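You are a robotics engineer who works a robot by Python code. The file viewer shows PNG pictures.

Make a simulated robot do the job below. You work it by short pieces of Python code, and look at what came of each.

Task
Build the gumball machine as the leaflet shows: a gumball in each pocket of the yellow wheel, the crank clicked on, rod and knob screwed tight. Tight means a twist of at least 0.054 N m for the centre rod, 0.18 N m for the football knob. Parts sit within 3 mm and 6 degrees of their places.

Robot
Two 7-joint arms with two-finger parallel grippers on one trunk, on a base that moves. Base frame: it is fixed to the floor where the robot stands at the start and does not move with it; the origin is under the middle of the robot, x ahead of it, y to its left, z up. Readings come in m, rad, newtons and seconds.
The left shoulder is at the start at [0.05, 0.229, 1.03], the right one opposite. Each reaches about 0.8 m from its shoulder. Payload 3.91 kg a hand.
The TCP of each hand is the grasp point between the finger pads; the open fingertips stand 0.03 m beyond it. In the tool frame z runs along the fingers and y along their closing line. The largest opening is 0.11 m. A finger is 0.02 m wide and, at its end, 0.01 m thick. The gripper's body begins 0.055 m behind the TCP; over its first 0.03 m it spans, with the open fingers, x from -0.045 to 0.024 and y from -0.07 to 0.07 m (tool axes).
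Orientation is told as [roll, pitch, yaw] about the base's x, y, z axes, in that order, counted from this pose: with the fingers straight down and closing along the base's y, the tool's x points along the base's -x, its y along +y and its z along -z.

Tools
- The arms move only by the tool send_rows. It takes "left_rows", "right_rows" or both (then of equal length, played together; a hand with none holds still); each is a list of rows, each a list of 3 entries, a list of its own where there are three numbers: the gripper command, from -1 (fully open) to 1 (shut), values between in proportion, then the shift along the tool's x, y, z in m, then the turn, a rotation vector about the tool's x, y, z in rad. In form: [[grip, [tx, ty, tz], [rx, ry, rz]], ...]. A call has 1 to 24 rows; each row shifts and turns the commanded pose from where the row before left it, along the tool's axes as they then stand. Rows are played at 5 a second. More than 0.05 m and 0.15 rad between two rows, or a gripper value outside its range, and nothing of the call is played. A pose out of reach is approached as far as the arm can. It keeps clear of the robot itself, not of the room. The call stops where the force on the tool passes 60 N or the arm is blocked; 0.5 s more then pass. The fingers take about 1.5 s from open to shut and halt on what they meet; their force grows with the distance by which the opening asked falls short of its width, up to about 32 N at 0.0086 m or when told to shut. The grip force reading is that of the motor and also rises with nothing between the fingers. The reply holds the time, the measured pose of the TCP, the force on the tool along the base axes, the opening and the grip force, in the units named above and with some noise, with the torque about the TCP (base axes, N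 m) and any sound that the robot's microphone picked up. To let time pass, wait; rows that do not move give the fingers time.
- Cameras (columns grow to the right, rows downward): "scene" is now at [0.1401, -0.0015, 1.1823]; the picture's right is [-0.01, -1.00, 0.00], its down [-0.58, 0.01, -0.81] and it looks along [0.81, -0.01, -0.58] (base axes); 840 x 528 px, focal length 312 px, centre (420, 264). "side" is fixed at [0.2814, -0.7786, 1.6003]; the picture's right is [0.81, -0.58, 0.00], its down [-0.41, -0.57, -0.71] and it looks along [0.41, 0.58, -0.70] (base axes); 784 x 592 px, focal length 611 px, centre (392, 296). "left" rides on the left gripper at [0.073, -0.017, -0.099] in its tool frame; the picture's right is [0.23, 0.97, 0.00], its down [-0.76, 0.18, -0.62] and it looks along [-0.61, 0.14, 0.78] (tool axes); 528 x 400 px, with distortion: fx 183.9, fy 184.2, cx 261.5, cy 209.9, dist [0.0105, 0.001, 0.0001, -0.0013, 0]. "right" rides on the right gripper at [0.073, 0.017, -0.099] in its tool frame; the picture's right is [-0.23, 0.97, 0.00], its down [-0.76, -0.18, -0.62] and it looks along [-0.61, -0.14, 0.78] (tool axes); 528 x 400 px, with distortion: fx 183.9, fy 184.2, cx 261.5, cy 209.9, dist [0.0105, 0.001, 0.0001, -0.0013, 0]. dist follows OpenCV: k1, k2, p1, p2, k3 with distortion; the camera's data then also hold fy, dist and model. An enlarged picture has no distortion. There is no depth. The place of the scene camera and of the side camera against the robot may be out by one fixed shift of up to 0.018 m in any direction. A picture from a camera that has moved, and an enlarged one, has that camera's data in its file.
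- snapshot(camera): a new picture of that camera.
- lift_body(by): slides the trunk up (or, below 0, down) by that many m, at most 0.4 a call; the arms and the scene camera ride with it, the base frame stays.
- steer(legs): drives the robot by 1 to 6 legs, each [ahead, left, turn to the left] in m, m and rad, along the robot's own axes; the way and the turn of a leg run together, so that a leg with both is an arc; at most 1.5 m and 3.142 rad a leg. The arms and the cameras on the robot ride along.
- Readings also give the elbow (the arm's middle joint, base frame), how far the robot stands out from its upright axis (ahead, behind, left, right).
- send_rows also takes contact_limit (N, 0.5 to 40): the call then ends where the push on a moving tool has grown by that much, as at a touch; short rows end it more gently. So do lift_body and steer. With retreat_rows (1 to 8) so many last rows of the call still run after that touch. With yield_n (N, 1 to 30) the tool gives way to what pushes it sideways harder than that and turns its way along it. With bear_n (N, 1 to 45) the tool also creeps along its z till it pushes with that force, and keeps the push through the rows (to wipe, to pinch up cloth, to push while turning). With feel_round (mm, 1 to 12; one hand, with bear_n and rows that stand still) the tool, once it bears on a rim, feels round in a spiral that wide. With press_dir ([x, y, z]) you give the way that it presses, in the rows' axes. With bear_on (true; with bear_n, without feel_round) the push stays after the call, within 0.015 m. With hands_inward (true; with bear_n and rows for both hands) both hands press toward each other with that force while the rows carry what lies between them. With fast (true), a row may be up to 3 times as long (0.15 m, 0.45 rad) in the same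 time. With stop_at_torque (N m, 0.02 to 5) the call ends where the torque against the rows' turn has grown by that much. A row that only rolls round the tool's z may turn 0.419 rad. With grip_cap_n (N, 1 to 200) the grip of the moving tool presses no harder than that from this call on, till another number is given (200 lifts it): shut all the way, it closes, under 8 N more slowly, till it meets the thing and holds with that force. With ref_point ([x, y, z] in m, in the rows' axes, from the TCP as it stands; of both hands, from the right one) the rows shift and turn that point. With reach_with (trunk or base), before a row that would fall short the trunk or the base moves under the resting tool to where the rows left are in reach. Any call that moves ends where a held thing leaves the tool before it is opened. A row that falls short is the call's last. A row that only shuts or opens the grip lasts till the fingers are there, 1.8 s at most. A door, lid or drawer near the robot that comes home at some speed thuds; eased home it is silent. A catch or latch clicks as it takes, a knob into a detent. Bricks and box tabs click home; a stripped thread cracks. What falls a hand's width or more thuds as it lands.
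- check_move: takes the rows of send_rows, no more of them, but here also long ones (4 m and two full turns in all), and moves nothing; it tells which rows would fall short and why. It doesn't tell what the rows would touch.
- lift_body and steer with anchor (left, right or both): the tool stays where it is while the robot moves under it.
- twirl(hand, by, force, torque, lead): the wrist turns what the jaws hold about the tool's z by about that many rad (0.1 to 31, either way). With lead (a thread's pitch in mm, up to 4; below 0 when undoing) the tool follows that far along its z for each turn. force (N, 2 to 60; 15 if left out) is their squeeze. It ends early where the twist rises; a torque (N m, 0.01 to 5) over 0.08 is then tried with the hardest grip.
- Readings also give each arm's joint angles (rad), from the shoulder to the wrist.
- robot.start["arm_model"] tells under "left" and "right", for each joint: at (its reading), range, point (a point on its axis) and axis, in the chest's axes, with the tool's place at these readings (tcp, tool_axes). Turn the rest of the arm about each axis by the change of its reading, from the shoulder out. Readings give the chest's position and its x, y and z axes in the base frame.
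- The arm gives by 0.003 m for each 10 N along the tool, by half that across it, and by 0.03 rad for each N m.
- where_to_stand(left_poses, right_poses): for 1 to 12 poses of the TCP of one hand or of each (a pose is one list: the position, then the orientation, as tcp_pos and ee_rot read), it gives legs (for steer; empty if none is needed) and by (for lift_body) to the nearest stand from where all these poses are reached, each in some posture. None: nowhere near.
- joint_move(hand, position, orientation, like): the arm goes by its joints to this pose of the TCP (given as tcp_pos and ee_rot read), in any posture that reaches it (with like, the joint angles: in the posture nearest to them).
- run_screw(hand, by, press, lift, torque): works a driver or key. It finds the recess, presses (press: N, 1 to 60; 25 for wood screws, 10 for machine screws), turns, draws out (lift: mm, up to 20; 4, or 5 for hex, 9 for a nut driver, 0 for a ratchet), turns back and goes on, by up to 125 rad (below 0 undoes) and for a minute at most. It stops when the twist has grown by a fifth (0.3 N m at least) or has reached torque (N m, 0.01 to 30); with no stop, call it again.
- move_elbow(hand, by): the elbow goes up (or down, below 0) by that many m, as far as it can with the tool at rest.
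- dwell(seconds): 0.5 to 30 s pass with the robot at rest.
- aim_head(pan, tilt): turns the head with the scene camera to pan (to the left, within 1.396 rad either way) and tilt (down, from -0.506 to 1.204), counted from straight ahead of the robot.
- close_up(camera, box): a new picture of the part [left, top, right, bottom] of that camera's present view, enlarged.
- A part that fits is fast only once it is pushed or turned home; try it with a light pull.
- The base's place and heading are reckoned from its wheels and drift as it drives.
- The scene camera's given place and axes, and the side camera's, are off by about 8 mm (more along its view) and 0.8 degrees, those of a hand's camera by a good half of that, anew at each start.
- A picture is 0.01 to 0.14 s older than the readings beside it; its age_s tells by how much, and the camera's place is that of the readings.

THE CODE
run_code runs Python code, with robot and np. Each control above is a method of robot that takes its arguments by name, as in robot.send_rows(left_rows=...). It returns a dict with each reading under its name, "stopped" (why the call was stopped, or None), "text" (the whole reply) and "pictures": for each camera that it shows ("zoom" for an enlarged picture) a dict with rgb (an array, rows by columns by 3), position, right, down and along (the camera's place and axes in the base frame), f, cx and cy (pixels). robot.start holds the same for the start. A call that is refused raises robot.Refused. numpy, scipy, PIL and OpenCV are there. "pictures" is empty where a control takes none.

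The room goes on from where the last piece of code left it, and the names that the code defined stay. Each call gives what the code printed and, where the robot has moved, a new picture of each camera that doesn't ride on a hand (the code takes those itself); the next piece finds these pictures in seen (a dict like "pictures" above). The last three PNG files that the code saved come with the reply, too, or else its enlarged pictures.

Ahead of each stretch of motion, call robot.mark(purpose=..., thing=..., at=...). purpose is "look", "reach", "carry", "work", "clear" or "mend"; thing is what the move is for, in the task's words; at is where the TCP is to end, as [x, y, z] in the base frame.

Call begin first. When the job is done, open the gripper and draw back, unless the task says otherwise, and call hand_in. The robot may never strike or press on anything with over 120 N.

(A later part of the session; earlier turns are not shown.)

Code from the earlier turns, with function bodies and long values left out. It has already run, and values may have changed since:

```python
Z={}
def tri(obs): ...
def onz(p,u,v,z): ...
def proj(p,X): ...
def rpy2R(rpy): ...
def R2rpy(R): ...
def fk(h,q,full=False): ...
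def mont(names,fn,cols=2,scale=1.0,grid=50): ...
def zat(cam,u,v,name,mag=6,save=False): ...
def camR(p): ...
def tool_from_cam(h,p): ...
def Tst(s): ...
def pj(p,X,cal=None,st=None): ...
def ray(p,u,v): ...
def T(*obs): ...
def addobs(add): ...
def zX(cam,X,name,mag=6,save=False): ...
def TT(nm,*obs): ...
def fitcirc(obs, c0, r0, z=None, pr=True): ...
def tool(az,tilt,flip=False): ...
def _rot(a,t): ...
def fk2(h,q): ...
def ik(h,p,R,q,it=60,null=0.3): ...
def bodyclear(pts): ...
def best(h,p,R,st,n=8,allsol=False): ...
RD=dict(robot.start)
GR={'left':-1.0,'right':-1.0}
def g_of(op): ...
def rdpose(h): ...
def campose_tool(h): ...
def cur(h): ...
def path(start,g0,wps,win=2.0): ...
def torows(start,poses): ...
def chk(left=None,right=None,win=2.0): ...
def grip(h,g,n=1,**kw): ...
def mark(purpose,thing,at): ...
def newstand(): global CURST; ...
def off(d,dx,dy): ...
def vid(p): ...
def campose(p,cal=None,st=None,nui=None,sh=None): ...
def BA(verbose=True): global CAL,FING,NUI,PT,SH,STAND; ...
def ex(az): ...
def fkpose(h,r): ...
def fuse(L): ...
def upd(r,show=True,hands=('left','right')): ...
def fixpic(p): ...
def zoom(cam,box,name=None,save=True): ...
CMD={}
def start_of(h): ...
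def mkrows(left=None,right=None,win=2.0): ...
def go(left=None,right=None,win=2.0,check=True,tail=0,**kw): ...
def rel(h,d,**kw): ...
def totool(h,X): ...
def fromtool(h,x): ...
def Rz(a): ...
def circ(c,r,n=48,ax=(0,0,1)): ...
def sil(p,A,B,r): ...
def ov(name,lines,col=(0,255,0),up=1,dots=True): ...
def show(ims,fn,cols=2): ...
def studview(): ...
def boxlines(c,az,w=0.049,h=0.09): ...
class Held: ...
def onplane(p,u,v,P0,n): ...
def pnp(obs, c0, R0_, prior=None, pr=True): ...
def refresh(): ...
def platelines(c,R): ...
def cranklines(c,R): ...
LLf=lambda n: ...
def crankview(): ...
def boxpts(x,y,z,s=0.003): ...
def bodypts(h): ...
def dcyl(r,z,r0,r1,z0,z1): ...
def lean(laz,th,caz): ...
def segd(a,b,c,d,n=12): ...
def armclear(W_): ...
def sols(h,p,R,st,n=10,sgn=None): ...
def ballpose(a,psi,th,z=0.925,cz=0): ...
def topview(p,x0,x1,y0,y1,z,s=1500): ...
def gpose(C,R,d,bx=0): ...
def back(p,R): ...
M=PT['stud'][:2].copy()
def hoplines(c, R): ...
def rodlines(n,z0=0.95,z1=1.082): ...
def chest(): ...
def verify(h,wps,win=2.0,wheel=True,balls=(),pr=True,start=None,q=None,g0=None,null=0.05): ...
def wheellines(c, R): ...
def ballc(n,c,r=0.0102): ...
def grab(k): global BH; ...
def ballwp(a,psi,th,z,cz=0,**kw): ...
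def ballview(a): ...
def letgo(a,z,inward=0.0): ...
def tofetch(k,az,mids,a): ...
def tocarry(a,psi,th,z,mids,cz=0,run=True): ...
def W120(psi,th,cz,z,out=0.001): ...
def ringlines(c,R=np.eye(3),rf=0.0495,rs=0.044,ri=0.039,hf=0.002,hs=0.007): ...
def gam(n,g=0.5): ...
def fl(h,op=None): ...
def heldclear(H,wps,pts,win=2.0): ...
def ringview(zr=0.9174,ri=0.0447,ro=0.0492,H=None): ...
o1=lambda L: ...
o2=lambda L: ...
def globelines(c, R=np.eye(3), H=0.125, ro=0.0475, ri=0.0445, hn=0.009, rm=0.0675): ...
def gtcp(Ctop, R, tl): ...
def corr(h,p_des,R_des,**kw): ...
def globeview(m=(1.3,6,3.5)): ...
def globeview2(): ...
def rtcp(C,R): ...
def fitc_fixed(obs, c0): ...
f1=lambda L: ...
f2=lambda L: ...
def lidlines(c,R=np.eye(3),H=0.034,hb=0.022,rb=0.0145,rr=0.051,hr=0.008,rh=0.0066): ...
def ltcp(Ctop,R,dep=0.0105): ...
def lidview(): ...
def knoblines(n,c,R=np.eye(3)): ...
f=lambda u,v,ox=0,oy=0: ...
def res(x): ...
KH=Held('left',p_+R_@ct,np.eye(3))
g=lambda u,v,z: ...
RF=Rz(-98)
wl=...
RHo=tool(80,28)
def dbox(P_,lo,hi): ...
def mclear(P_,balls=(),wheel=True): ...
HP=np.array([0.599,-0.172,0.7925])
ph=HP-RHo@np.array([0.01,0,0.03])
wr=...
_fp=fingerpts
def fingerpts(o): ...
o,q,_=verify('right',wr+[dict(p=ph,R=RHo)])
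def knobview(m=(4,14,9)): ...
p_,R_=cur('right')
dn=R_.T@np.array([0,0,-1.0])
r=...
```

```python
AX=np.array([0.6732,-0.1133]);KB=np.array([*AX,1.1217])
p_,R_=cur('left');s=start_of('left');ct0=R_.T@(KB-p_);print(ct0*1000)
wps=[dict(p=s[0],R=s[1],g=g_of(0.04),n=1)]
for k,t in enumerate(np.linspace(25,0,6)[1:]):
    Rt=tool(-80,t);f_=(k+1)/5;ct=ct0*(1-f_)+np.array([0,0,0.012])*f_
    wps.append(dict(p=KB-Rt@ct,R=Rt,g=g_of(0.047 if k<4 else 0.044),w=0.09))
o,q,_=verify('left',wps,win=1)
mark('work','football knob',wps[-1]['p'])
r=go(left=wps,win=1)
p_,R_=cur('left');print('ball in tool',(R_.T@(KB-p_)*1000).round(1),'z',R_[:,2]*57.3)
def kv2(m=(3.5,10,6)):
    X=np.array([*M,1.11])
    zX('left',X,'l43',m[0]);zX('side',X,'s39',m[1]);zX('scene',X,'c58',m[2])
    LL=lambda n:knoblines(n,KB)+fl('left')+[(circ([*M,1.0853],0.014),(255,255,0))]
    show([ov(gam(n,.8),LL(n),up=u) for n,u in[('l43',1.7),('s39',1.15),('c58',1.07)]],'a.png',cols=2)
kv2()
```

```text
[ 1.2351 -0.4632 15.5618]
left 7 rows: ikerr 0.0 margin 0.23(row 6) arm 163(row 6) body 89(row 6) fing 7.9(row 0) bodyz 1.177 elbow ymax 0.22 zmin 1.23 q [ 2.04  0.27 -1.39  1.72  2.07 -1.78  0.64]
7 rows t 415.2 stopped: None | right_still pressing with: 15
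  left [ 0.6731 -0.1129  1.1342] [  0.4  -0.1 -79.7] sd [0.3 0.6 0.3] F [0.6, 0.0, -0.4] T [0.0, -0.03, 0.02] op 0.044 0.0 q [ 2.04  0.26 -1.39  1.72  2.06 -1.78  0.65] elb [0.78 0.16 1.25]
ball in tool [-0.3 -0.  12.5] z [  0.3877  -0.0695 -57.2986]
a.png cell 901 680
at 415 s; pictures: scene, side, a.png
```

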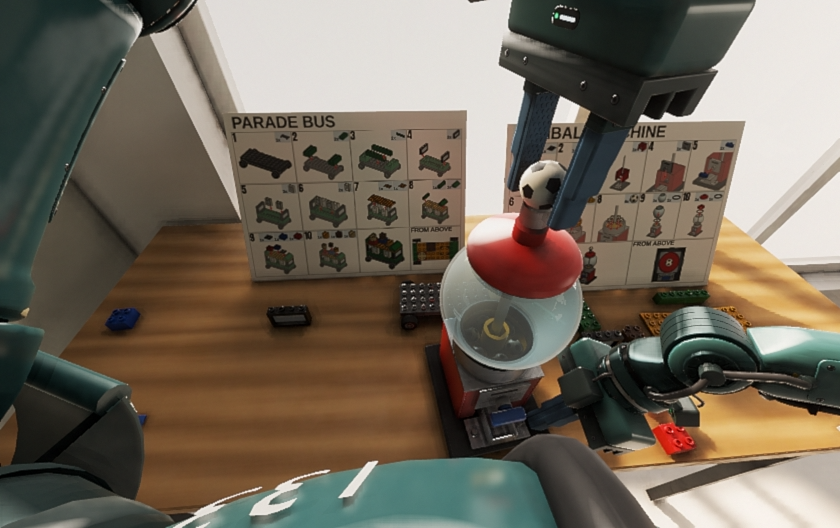

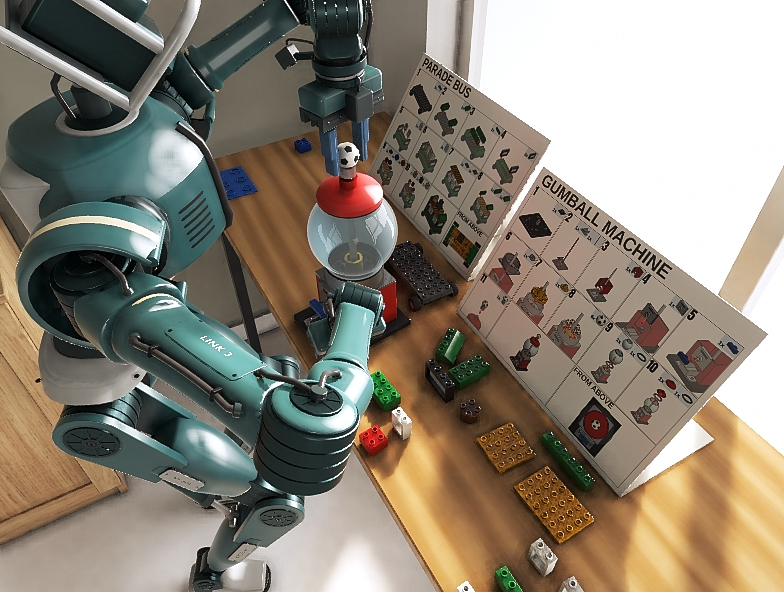

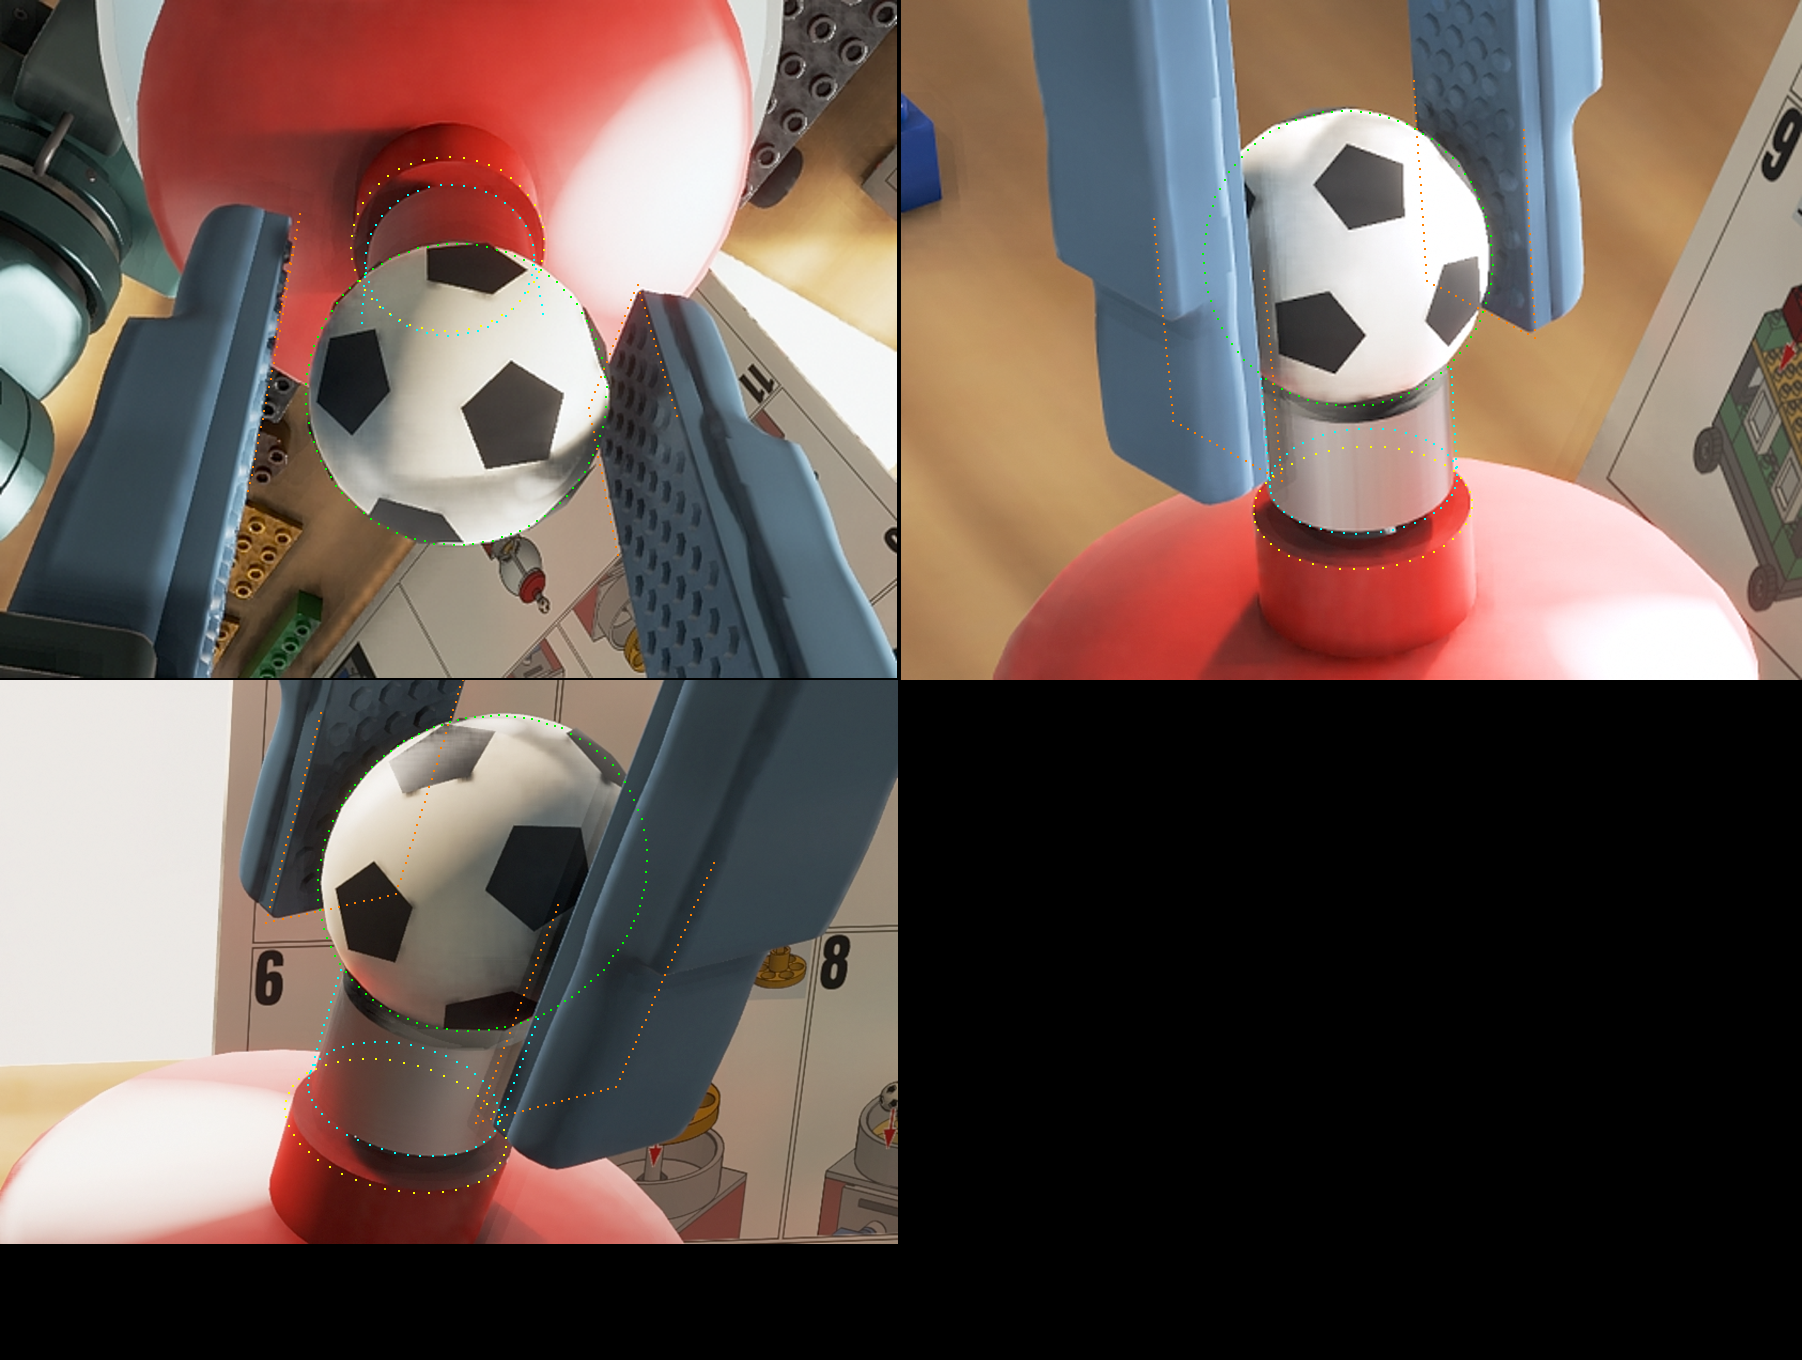

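```python
r=robot.twirl(hand='left',by=12.6,force=15,torque=0.24,lead=1.0)
CMD.pop('left',None);upd(r);GR['left']=g_of(RD['left_opening'])
kv2()
```

```text
t 454.6 stopped: None | left_mean force: [-0.12, -0.05, -0.22] | right_mean force: [-2.35, -1.59, 14.63] | right_still pressing with: 15 | fingers rolled: 12.601 | strokes: 5
  left [ 0.6732 -0.1141  1.1326] [-0.  -0.3 98.3] sd [0.3 0.1 0.7] F [-0.1, -0.1, 0.0] T [0.04, 0.01, -0.02] op 0.0536 0.1 q [ 1.8   0.19 -1.13  1.71  1.9  -2.01 -2.43] elb [0.8  0.13 1.19]
  right [ 0.5976 -0.1785  0.8247] [  0.1 -28.4  80. ] sd [0.6 0.4 0.7] F [-2.3, -1.3, 13.8] T [0.01, 0.11, 0.0] op 0.0 23.8 q [ 1.58  0.84 -2.04  2.19 -1.52  0.78  2.47] elb [ 0.39 -0.47  1.11]
a.png cell 901 680
at 455 s; pictures: scene, side, a.png
```

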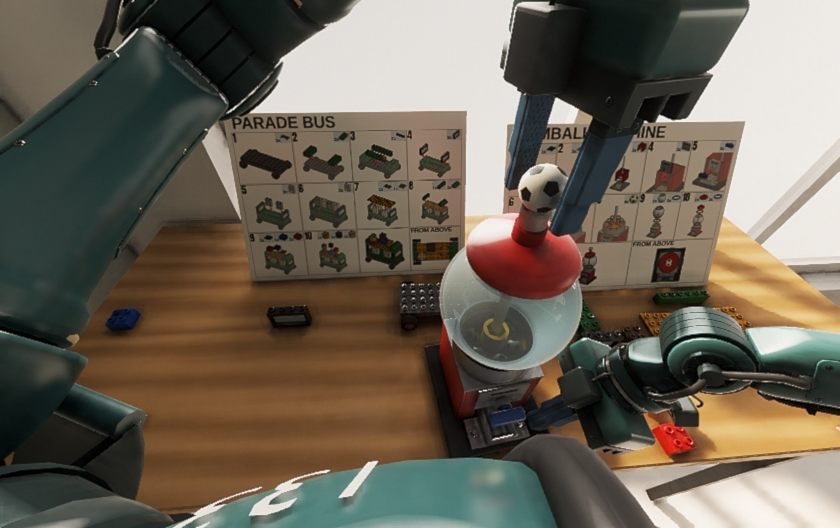

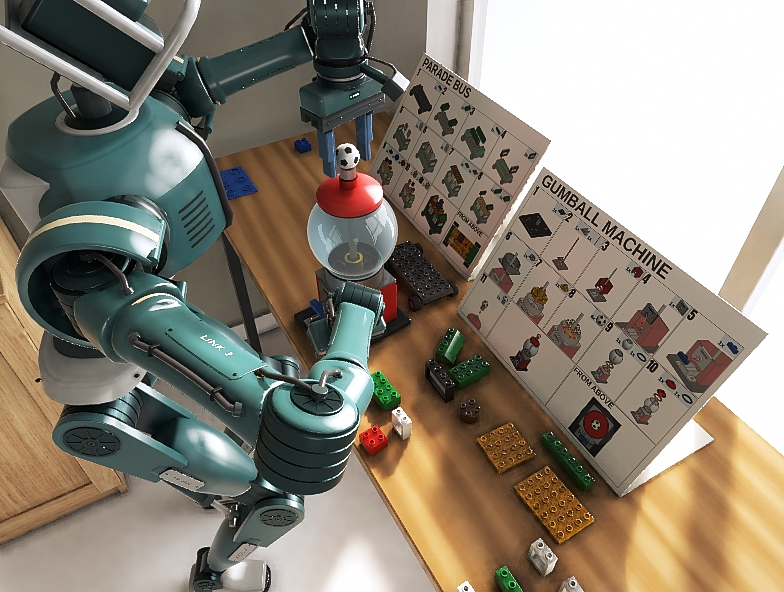

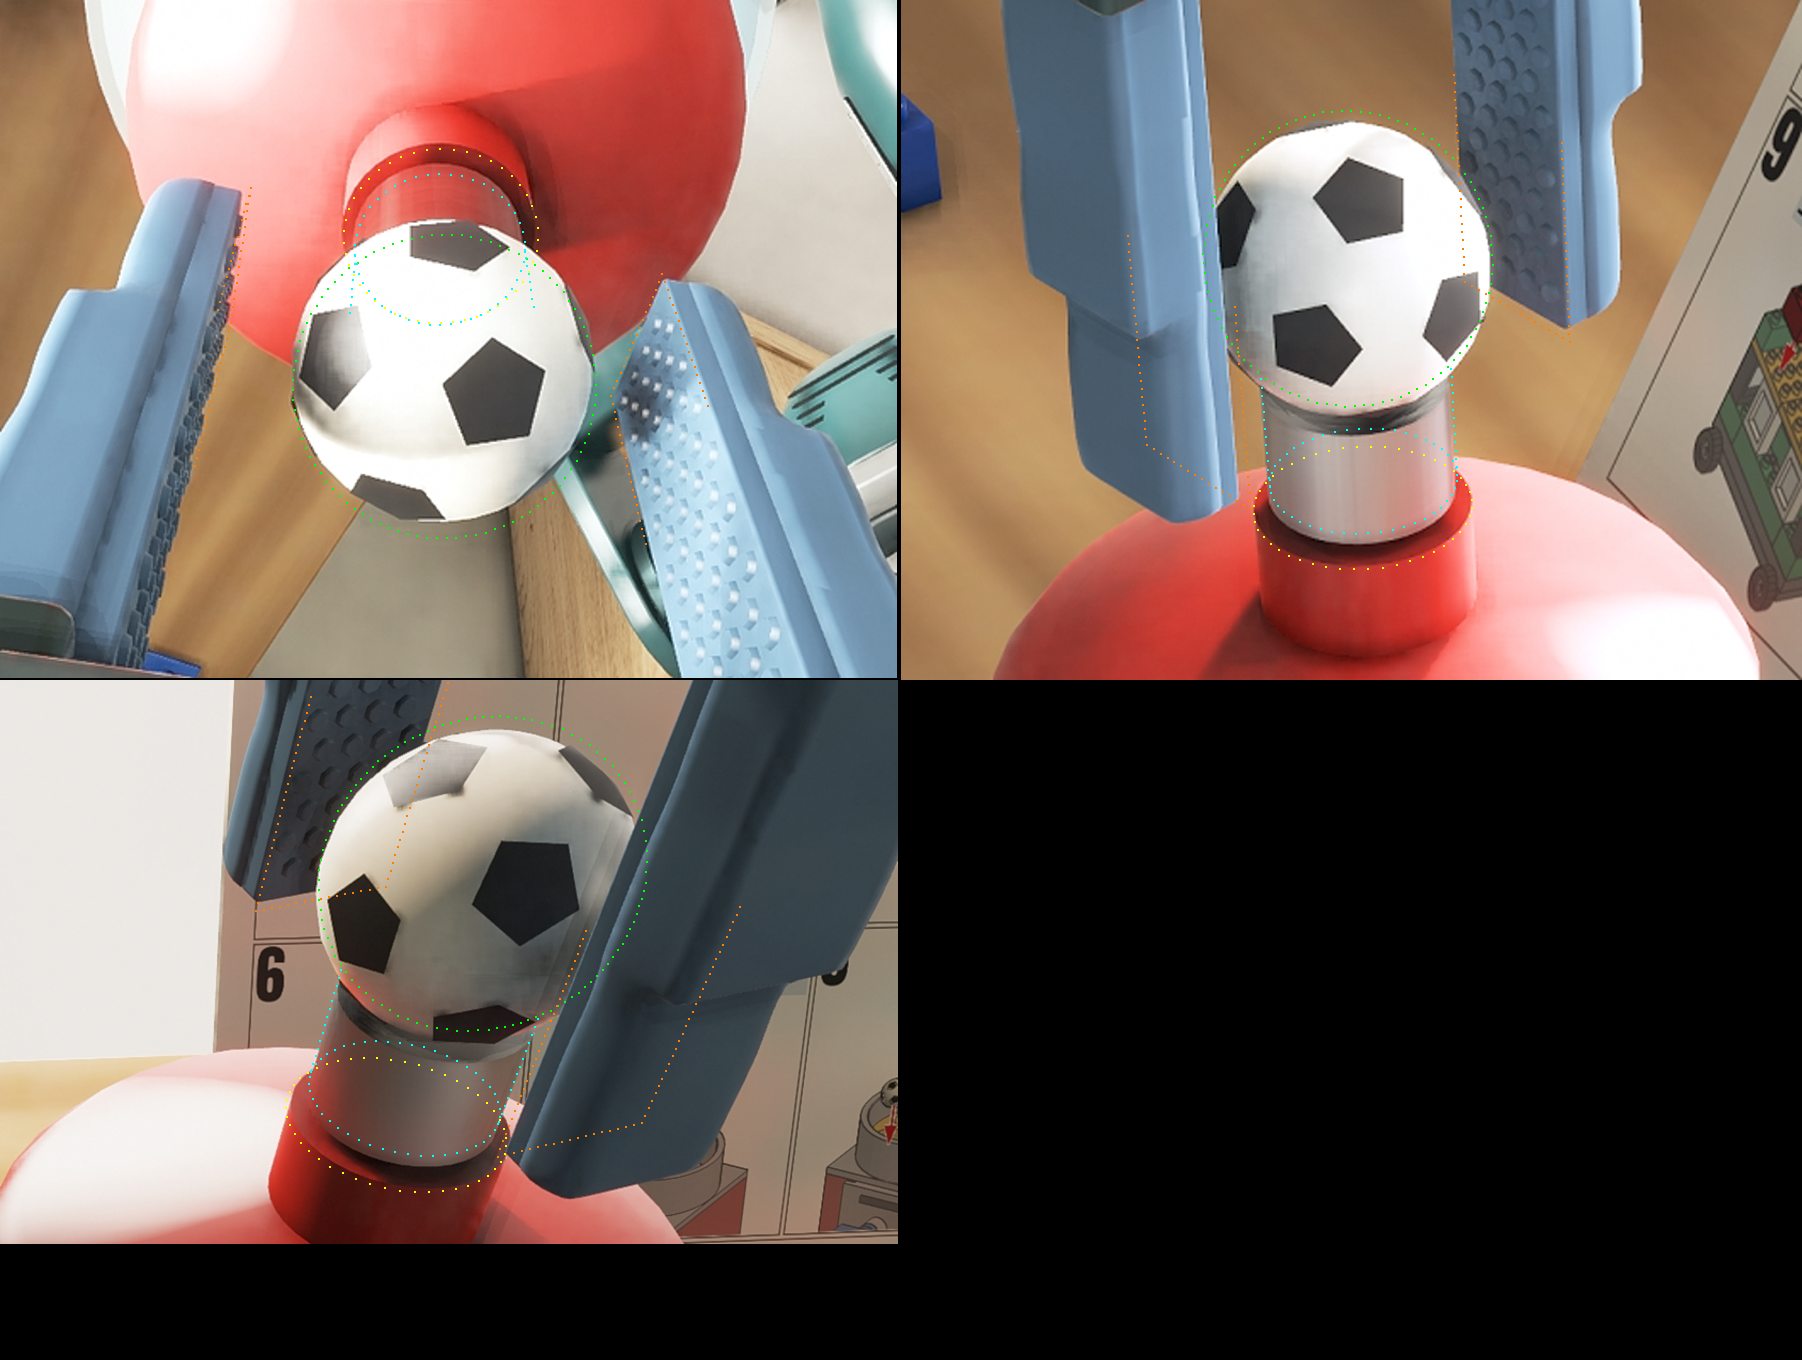

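```python
r=robot.twirl(hand='left',by=19,force=15,torque=0.24,lead=1.0)
CMD.pop('left',None);upd(r);GR['left']=g_of(RD['left_opening'])
KB=np.array([*AX,1.1177]);kv2()
```

```text
t 522.2 stopped: the twist at the wrist rose to the torque asked for | left_mean force: [0.0, -0.05, -0.09] | right_mean force: [-1.46, -0.81, 14.34] | right_still pressing with: 15 | fingers rolled: 13.16 | strokes: 7 | stopped: the twist at the wrist rose to the torque asked for
  left [ 0.6743 -0.1129  1.1326] [  -0.3   -0.3 -116.7] sd [0.5 0.4 0.7] F [0.0, 0.2, -0.3] T [0.0, 0.01, 0.02] op 0.0531 0.1 q [ 1.94  0.25 -1.29  1.72  2.   -1.86  0.04] elb [0.8  0.15 1.23]
  right [ 0.5977 -0.1787  0.8249] [ -0.  -28.4  80. ] sd [0.1 0.2 0.6] F [-1.4, -0.5, 14.2] T [0.07, 0.02, 0.02] op 0.0 24.7 q [ 1.58  0.84 -2.03  2.19 -1.52  0.78  2.47] elb [ 0.4  -0.47  1.11]
a.png cell 901 680
at 522 s; pictures: scene, side, a.png
```

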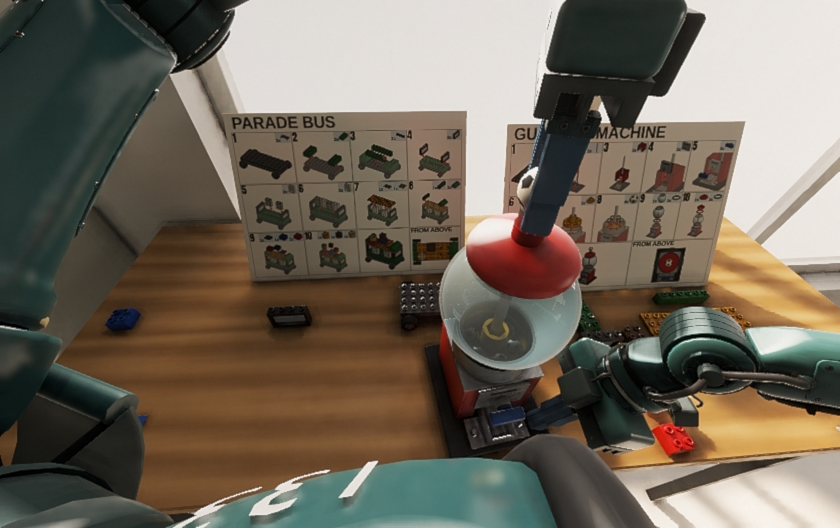

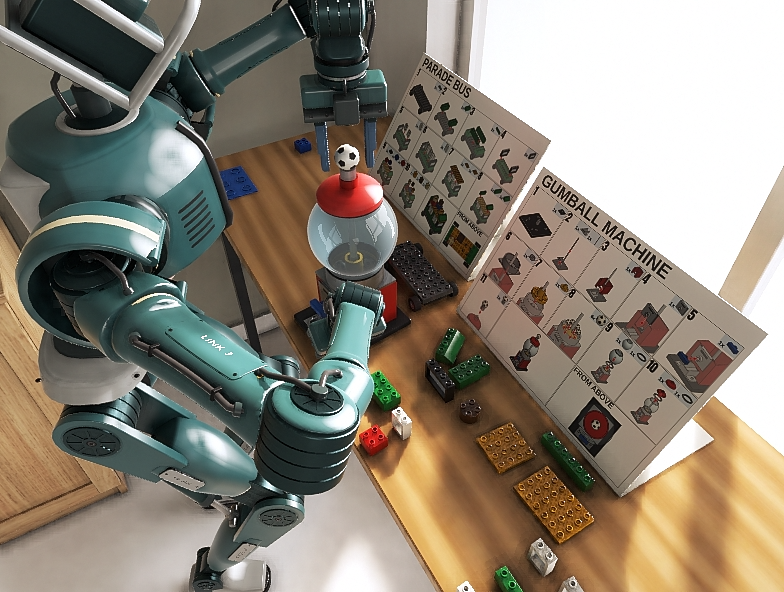

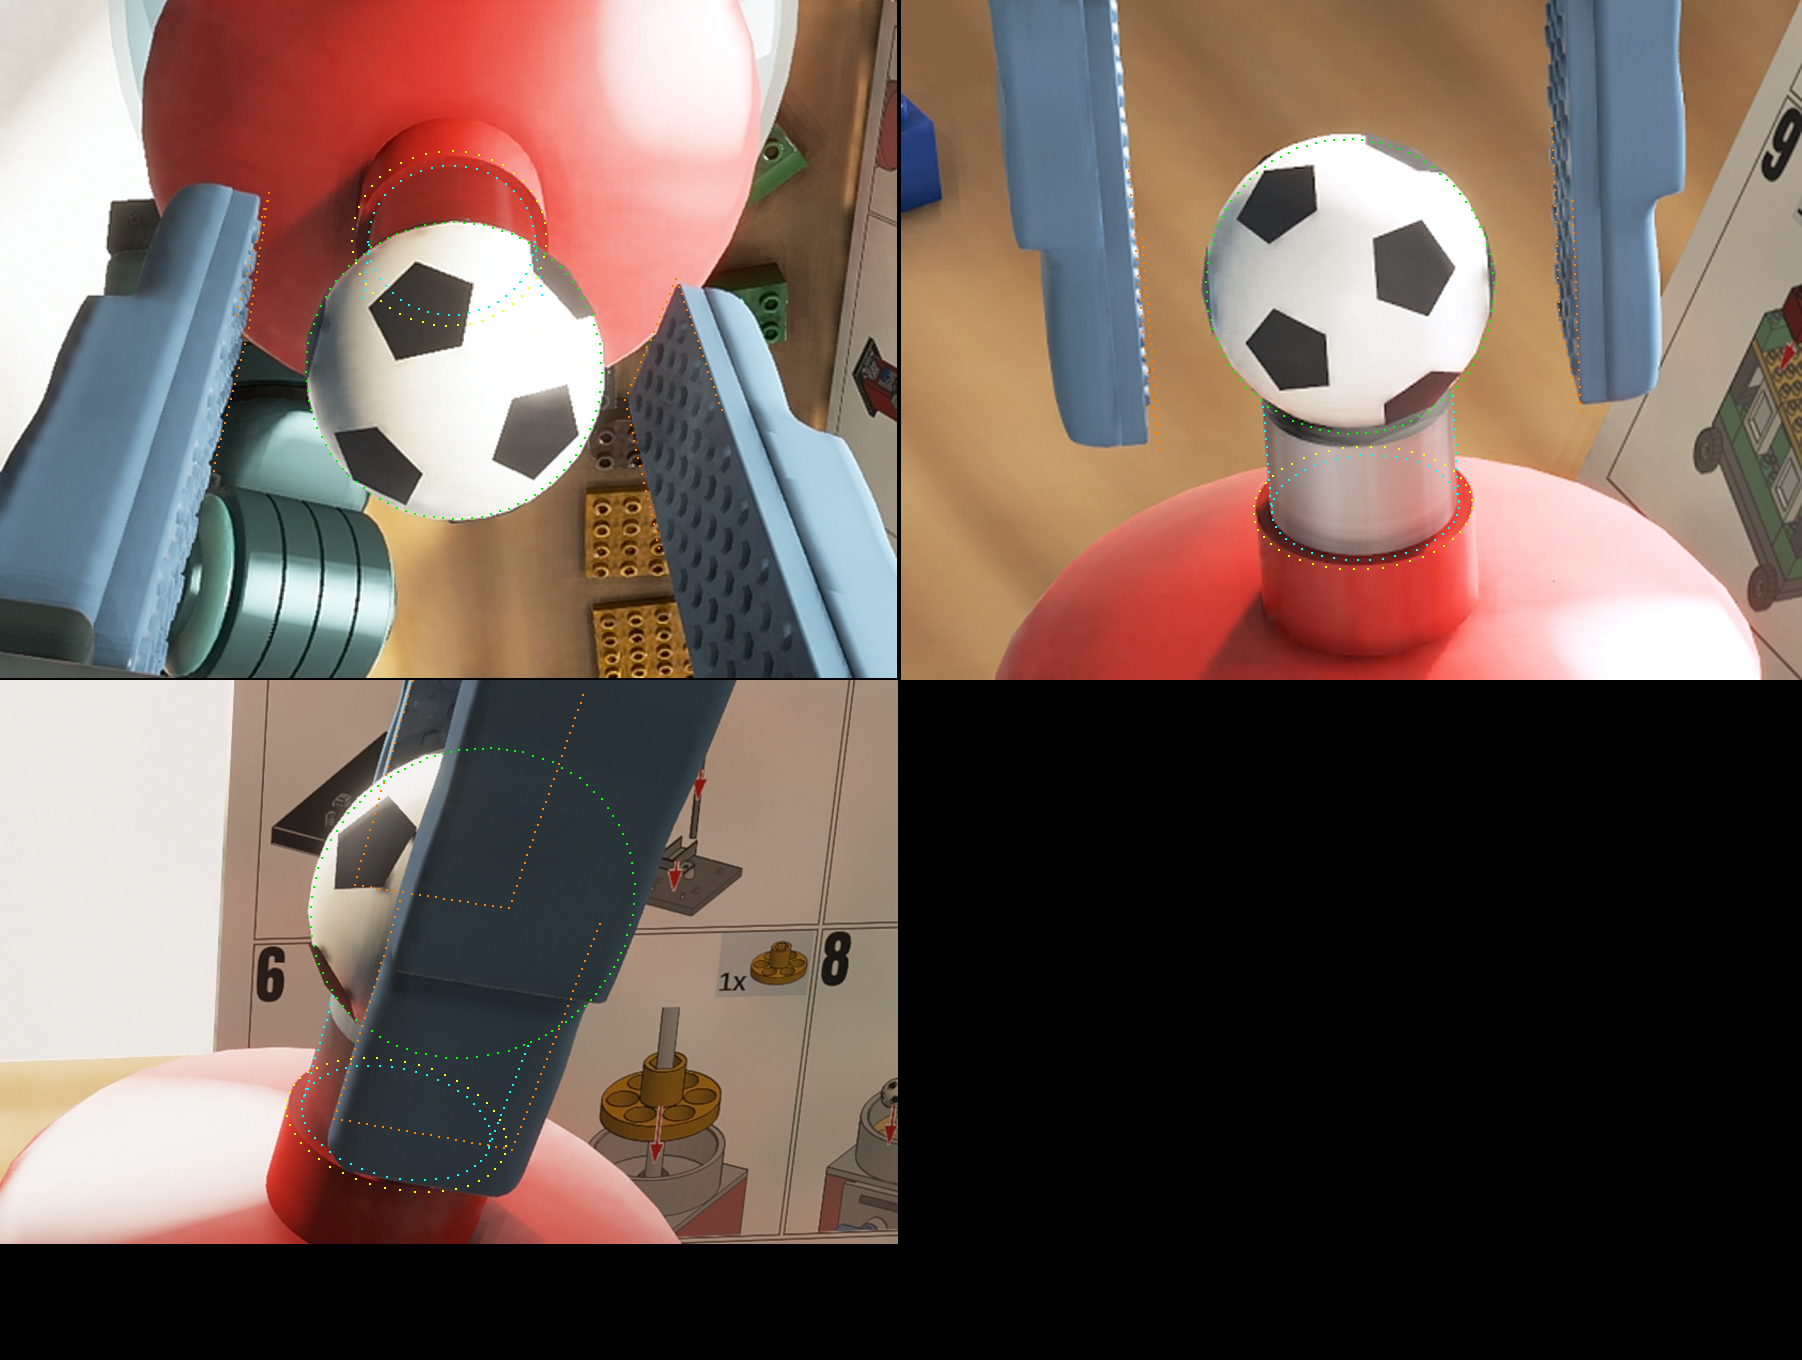

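```python
def avgT(h='left',n=10):
    L=[]
    for i in range(n):
        s_=robot.snapshot(camera='left')
        if h+'_wrist_torque' not in s_: return None
        L.append(list(s_[h+'_wrist_torque'])+list(s_[h+'_wrist_force']))
    L=np.array(L);return L.mean(0).round(3),L.std(0).round(3)
print(avgT())
mark('work','football knob',[*AX,1.1326])
p_,R_=cur('left');e_=np.array([*(AX-p_[:2]),0]);print(e_*1000)
r=go(left=[rel('left',e_*0.8,g=g_of(0.04),n=1)],win=0.01)
r=grip('left',1,n=1,grip_cap_n=28)
T0=avgT();print(T0);q0=RD['left_joint angles'][6];zX('side',KB,'s40',14)
r=robot.send_rows(left_rows=[[1,[0,0,0],[0,0,0.003]]]*20,stop_at_torque=0.23);CMD.pop('left',None);upd(r)
print(avgT(),'q7 moved',RD['left_joint angles'][6]-q0);zX('side',KB,'s41',14)
mont(['s40','s41'],'a.png',2)
```

```text
None
[-1.13   -0.3595  0.    ]
2 rows t 523.5 stopped: None | right_still pressing with: 15
  left [ 0.6732 -0.1134  1.1323] [  -0.2   -0.3 -116.8] sd [0.1 0.2 0.7] F [0.1, 0.3, -0.2] T [0.04, 0.03, -0.01] op 0.0402 0.0 q [ 1.99  0.26 -1.35  1.72  2.04 -1.81  0.02] elb [0.79 0.16 1.24]
t 524.2 stopped: None | left_mean force: [-0.12, -0.84, -0.12] | right_mean force: [-2.16, -0.64, 14.33] | right_still pressing with: 15
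  left [ 0.6738 -0.1139  1.1322] [  -0.5   -0.4 -116.7] sd [0.4 0.1 1.4] F [1.0, -0.4, -0.6] T [-0.05, 0.07, -0.04] op 0.0345 24.7 q [ 1.99  0.26 -1.35  1.72  2.04 -1.81  0.01] elb [0.79 0.15 1.24]
None
t 525.7 stopped: stopped in row 5 (left hand): the torque grew by the amount asked; the commanded pose is now the measured one | right_still pressing with: 15 | stopped in row 5 (left hand): the torque grew by the amount asked; the commanded pose is now the measured one
  left [ 0.6738 -0.1136  1.1321] [  -0.5   -0.5 -116.9] sd [0.4 0.4 1.3] F [1.8, -1.1, 0.7] T [-0.02, -0.01, 0.03] op 0.0345 24.8 q [ 2.03  0.27 -1.4   1.72  2.08 -1.77 -0.01] elb [0.79 0.16 1.25]
  right [ 0.5977 -0.1785  0.8251] [  0.  -28.4  80. ] sd [0.1 0.1 0.4] F [-3.3, -0.2, 14.3] T [0.04, 0.05, -0.01] op 0.0 24.2 q [ 1.58  0.84 -2.03  2.19 -1.52  0.78  2.47] elb [ 0.4  -0.47  1.11]
None q7 moved -0.023
a.png ['s40', 's41'] cell 784 592
at 526 s; pictures: scene, side, a.png
```

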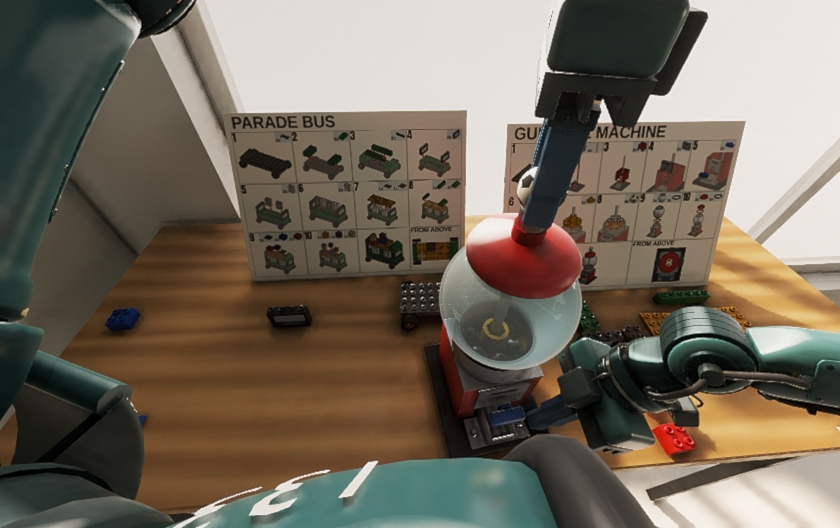

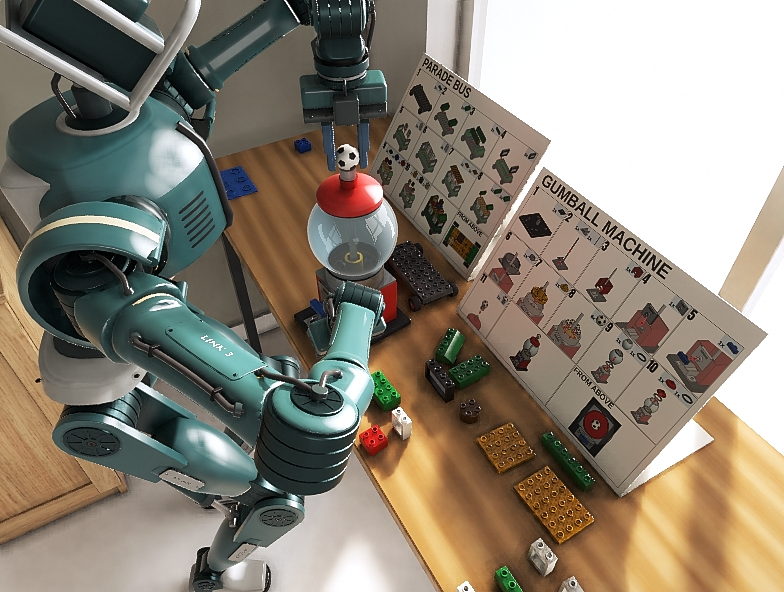

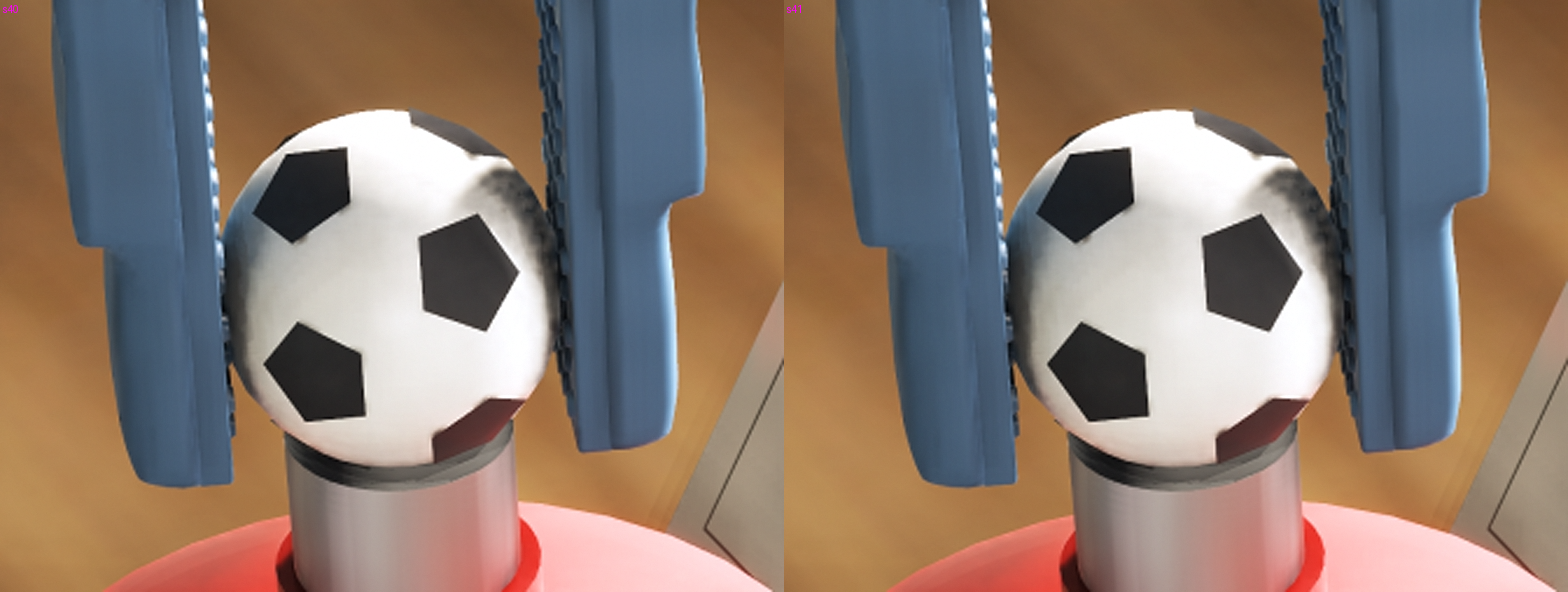

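```python
_m2=mclear
def mclear(P_,balls=(),wheel=True): return min(_m2(P_),(np.linalg.norm(P_-np.array([*M,1.118]),axis=1)-0.018).min())
fingerpts=_fp
mark('clear','football knob',[0.78,0.15,1.15])
r=go(left=[rel('left',[0,0,0],g=g_of(0.04),n=1),rel('left',[0,0,0.002],g=g_of(0.06),n=1)],win=0.01)
s=cur('left');sr=cur('right')
wl=[dict(p=s[0]+[0,0,0.03],R=s[1],v=0.02,g=g_of(0.075)),dict(p=s[0]+[0.005,0.015,0.062],R=tool(-112,8),g=-1,v=0.025),dict(p=[0.80,0.13,1.15],R=tool(-75,22))]
wr=[dict(p=sr[0]+[0,-0.003,0.015],R=sr[1],v=0.008),dict(p=sr[0]+[-0.003,-0.03,0.06],R=sr[1],v=0.025),dict(p=[0.56,-0.31,0.93],R=tool(72,22),g=0.2,v=0.035),dict(p=[0.52,-0.42,0.955],R=tool(65,17),g=-1,v=0.035)]
o,q,_=verify('left',wl);print(o[:,1].round(2),o[:,4].round(0));assert o[:,1].min()>0.08 and o[:,4].min()>6
fingerpts=lambda o_:_fp(0.0 if o_==0.0205 else o_)
o,q,_=verify('right',wr);print(o[:,3].round(0),o[:,4].round(0));assert o[:,3].min()>12 and o[:,4].min()>3
fingerpts=_fp
r=go(left=wl,right=wr)
zX('side',[*M,0.96],'f1',2.6);zX('scene',[*M,0.97],'f2',1.7);zX('side',[0.64,-0.113,0.85],'f3',5.5);zX('scene',[*M,0.90],'f4',5)
mont(['f1','f2','f3','f4'],'a.png',2)
```

```text
3 rows t 526.9 stopped: None | right_still pressing with: 15
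  left [ 0.6741 -0.1134  1.1353] [  -0.4   -0.5 -116.9] sd [0.5 0.2 1. ] F [-0.4, -0.4, 0.5] T [0.01, -0.01, -0.04] op 0.0602 0.1 q [ 2.04  0.27 -1.39  1.71  2.08 -1.78 -0.01] elb [0.79 0.16 1.25]
left 12 rows: ikerr 0.0 margin 0.21(row 2) arm 168(row 0) body 58(row 0) fing 12.3(row 0) bodyz 1.193 elbow ymax 0.45 zmin 1.16 q [ 2.08  1.31 -1.33  2.1   2.06 -1.72  0.12]
[0.23 0.21 0.21 0.23 0.26 0.28 0.29 0.29 0.29 0.29 0.28 0.28] [ 12.  16.  30.  46.  54.  65.  86. 112. 131. 155. 173. 180.]
right 13 rows: ikerr 0.0 margin 0.27(row 6) arm 126(row 0) body 27(row 0) fing 7.6(row 0) bodyz 0.864 elbow ymax -0.47 zmin 1.10 q [ 1.85  1.5  -1.78  2.05 -1.26  1.48  2.06]
[ 27.  28.  29.  30.  40.  63.  92. 123. 152. 166. 184. 196. 200.] [  8.  12.  13.  18.  28.  41.  54.  67.  77.  85. 102. 117. 124.]
13 rows t 529.9 stopped: None | 
  left [0.7999 0.1292 1.1488] [ -0.  -21.9 -75.2] sd [0.9 0.3 0.8] F [0.5, 0.7, -0.2] T [0.04, -0.01, 0.02] op 0.1089 0.0 q [ 2.01  1.31 -1.26  2.1   2.05 -1.74  0.13] elb [0.73 0.45 1.16]
  right [ 0.5187 -0.4183  0.9503] [ -0.2 -16.9  65.1] sd [0.6 0.5 1. ] F [-0.5, -0.1, 0.0] T [0.05, -0.03, -0.03] op 0.1102 0.2 q [ 1.88  1.51 -1.83  2.06 -1.27  1.47  2.06] elb [ 0.19 -0.47  1.12]
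a.png ['f1', 'f2', 'f3', 'f4'] cell 840 592
at 530 s; pictures: scene, side, a.png
```

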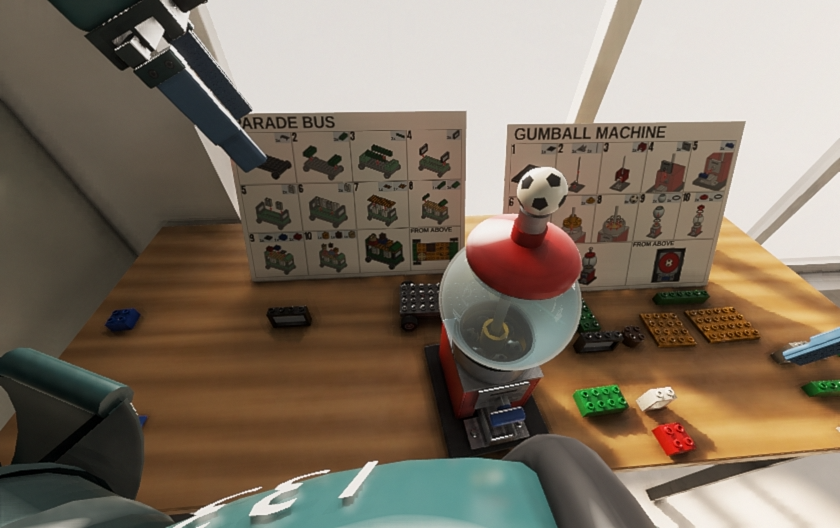

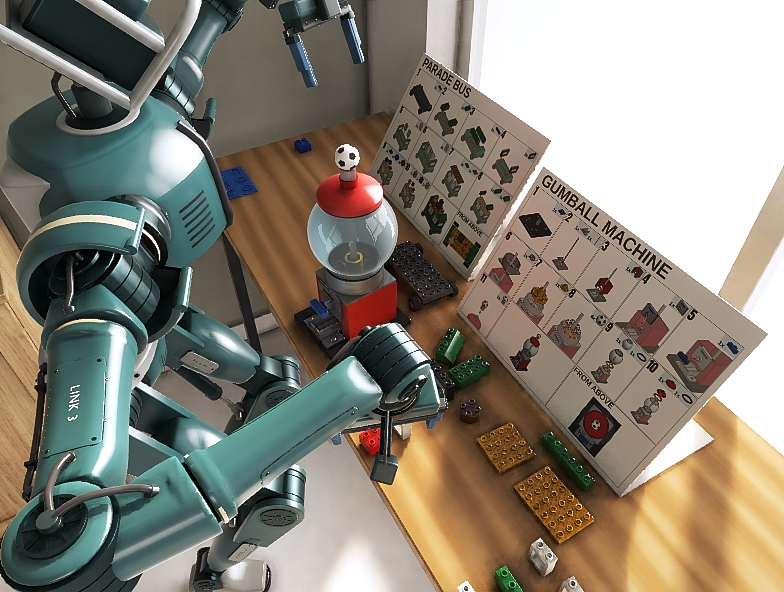

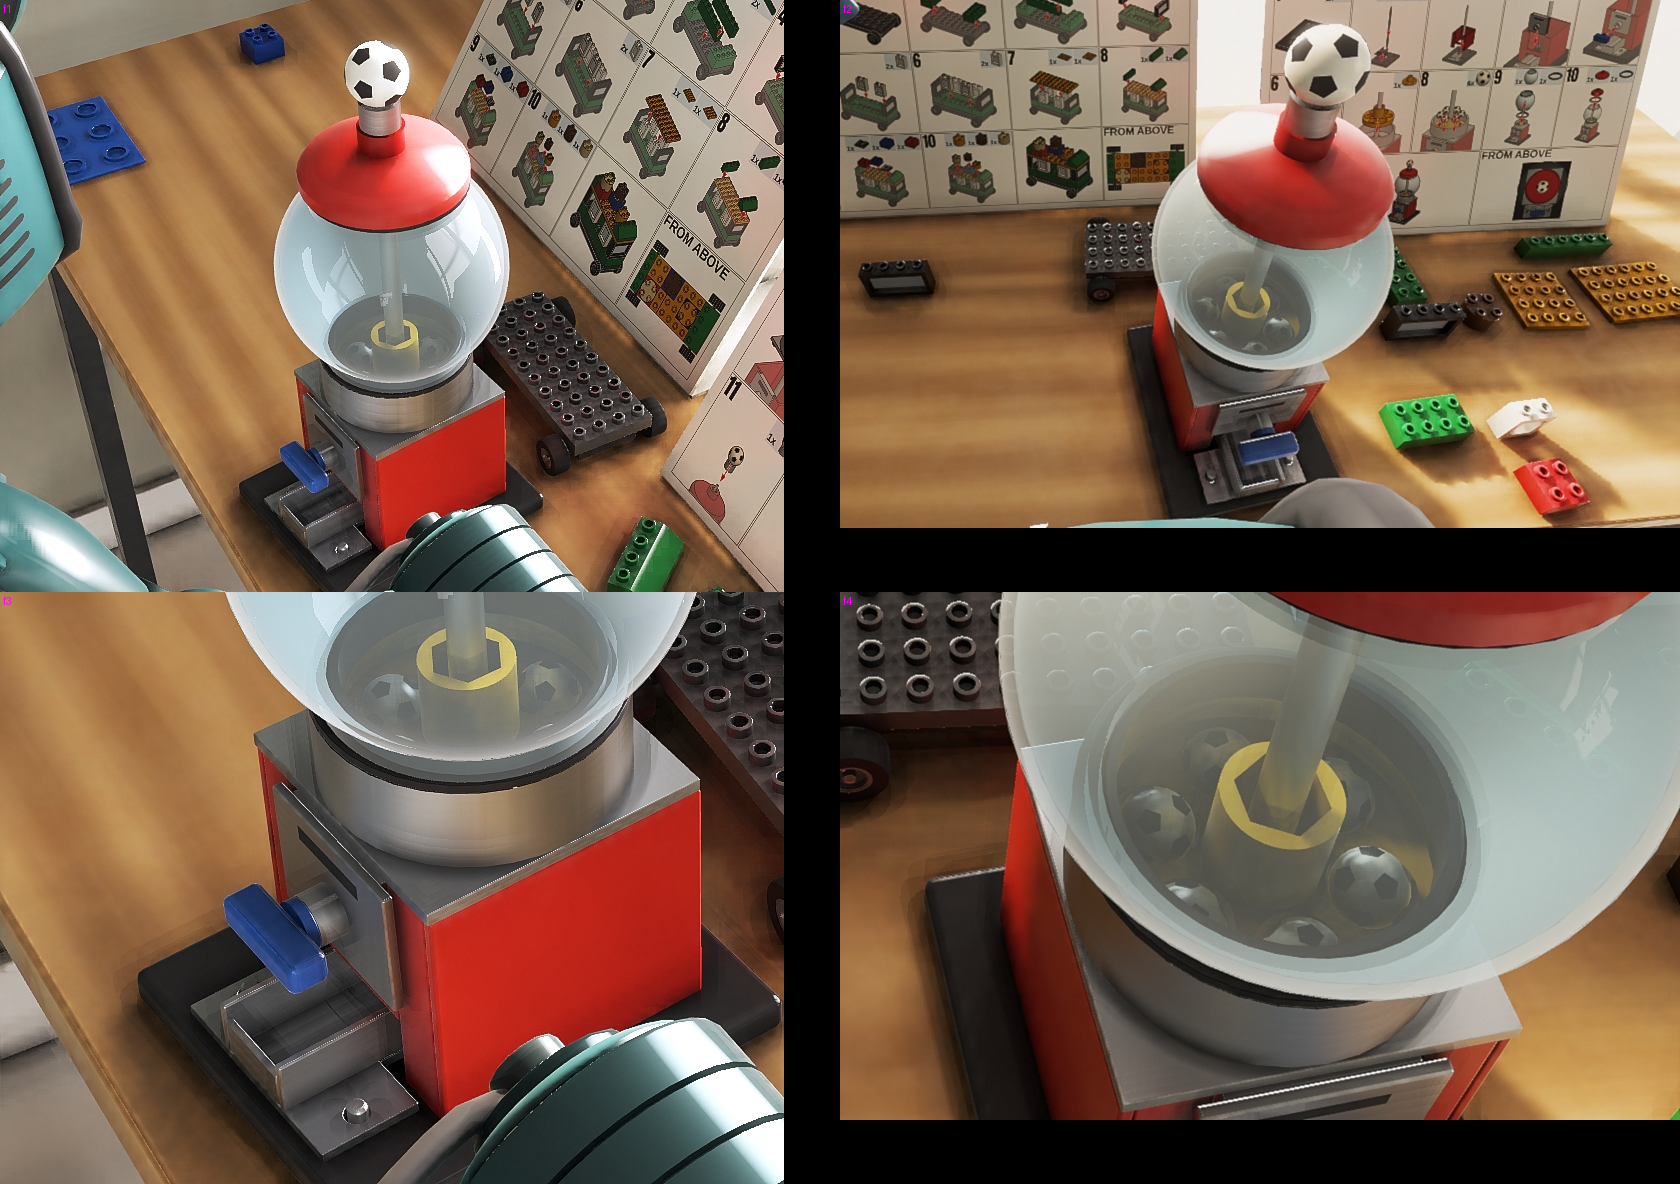

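```python
zX('side',[*M,1.07],'f5',6);zX('side',[*M,0.92],'f6',8);zX('left',[*M,1.05],'f7',2.5);zX('left',[*M,0.92],'f8',4)
def allL(n): return [(circ([*M,1.0495],0.0503),(0,255,0)),(circ([*M,1.0465],0.049),(0,255,255)),(circ([*M,1.0853],0.014),(255,255,0)),(ballc(n,np.array([*M,1.118]),0.018),(0,255,0)),(ballc(n,np.array([*M,0.9837]),0.072),(255,0,255)),(circ([*M,0.9207],0.0474),(0,255,0)),(circ([*M,0.9176],0.049),(0,255,255))]
show([ov(n,allL(n),up=u) for n,u in[('f5',1.15),('f6',1.15),('f7',1.7),('f8',1.7)]],'a.png',cols=2)
```

```text
a.png cell 901 680
at 530 s; pictures: a.png
```

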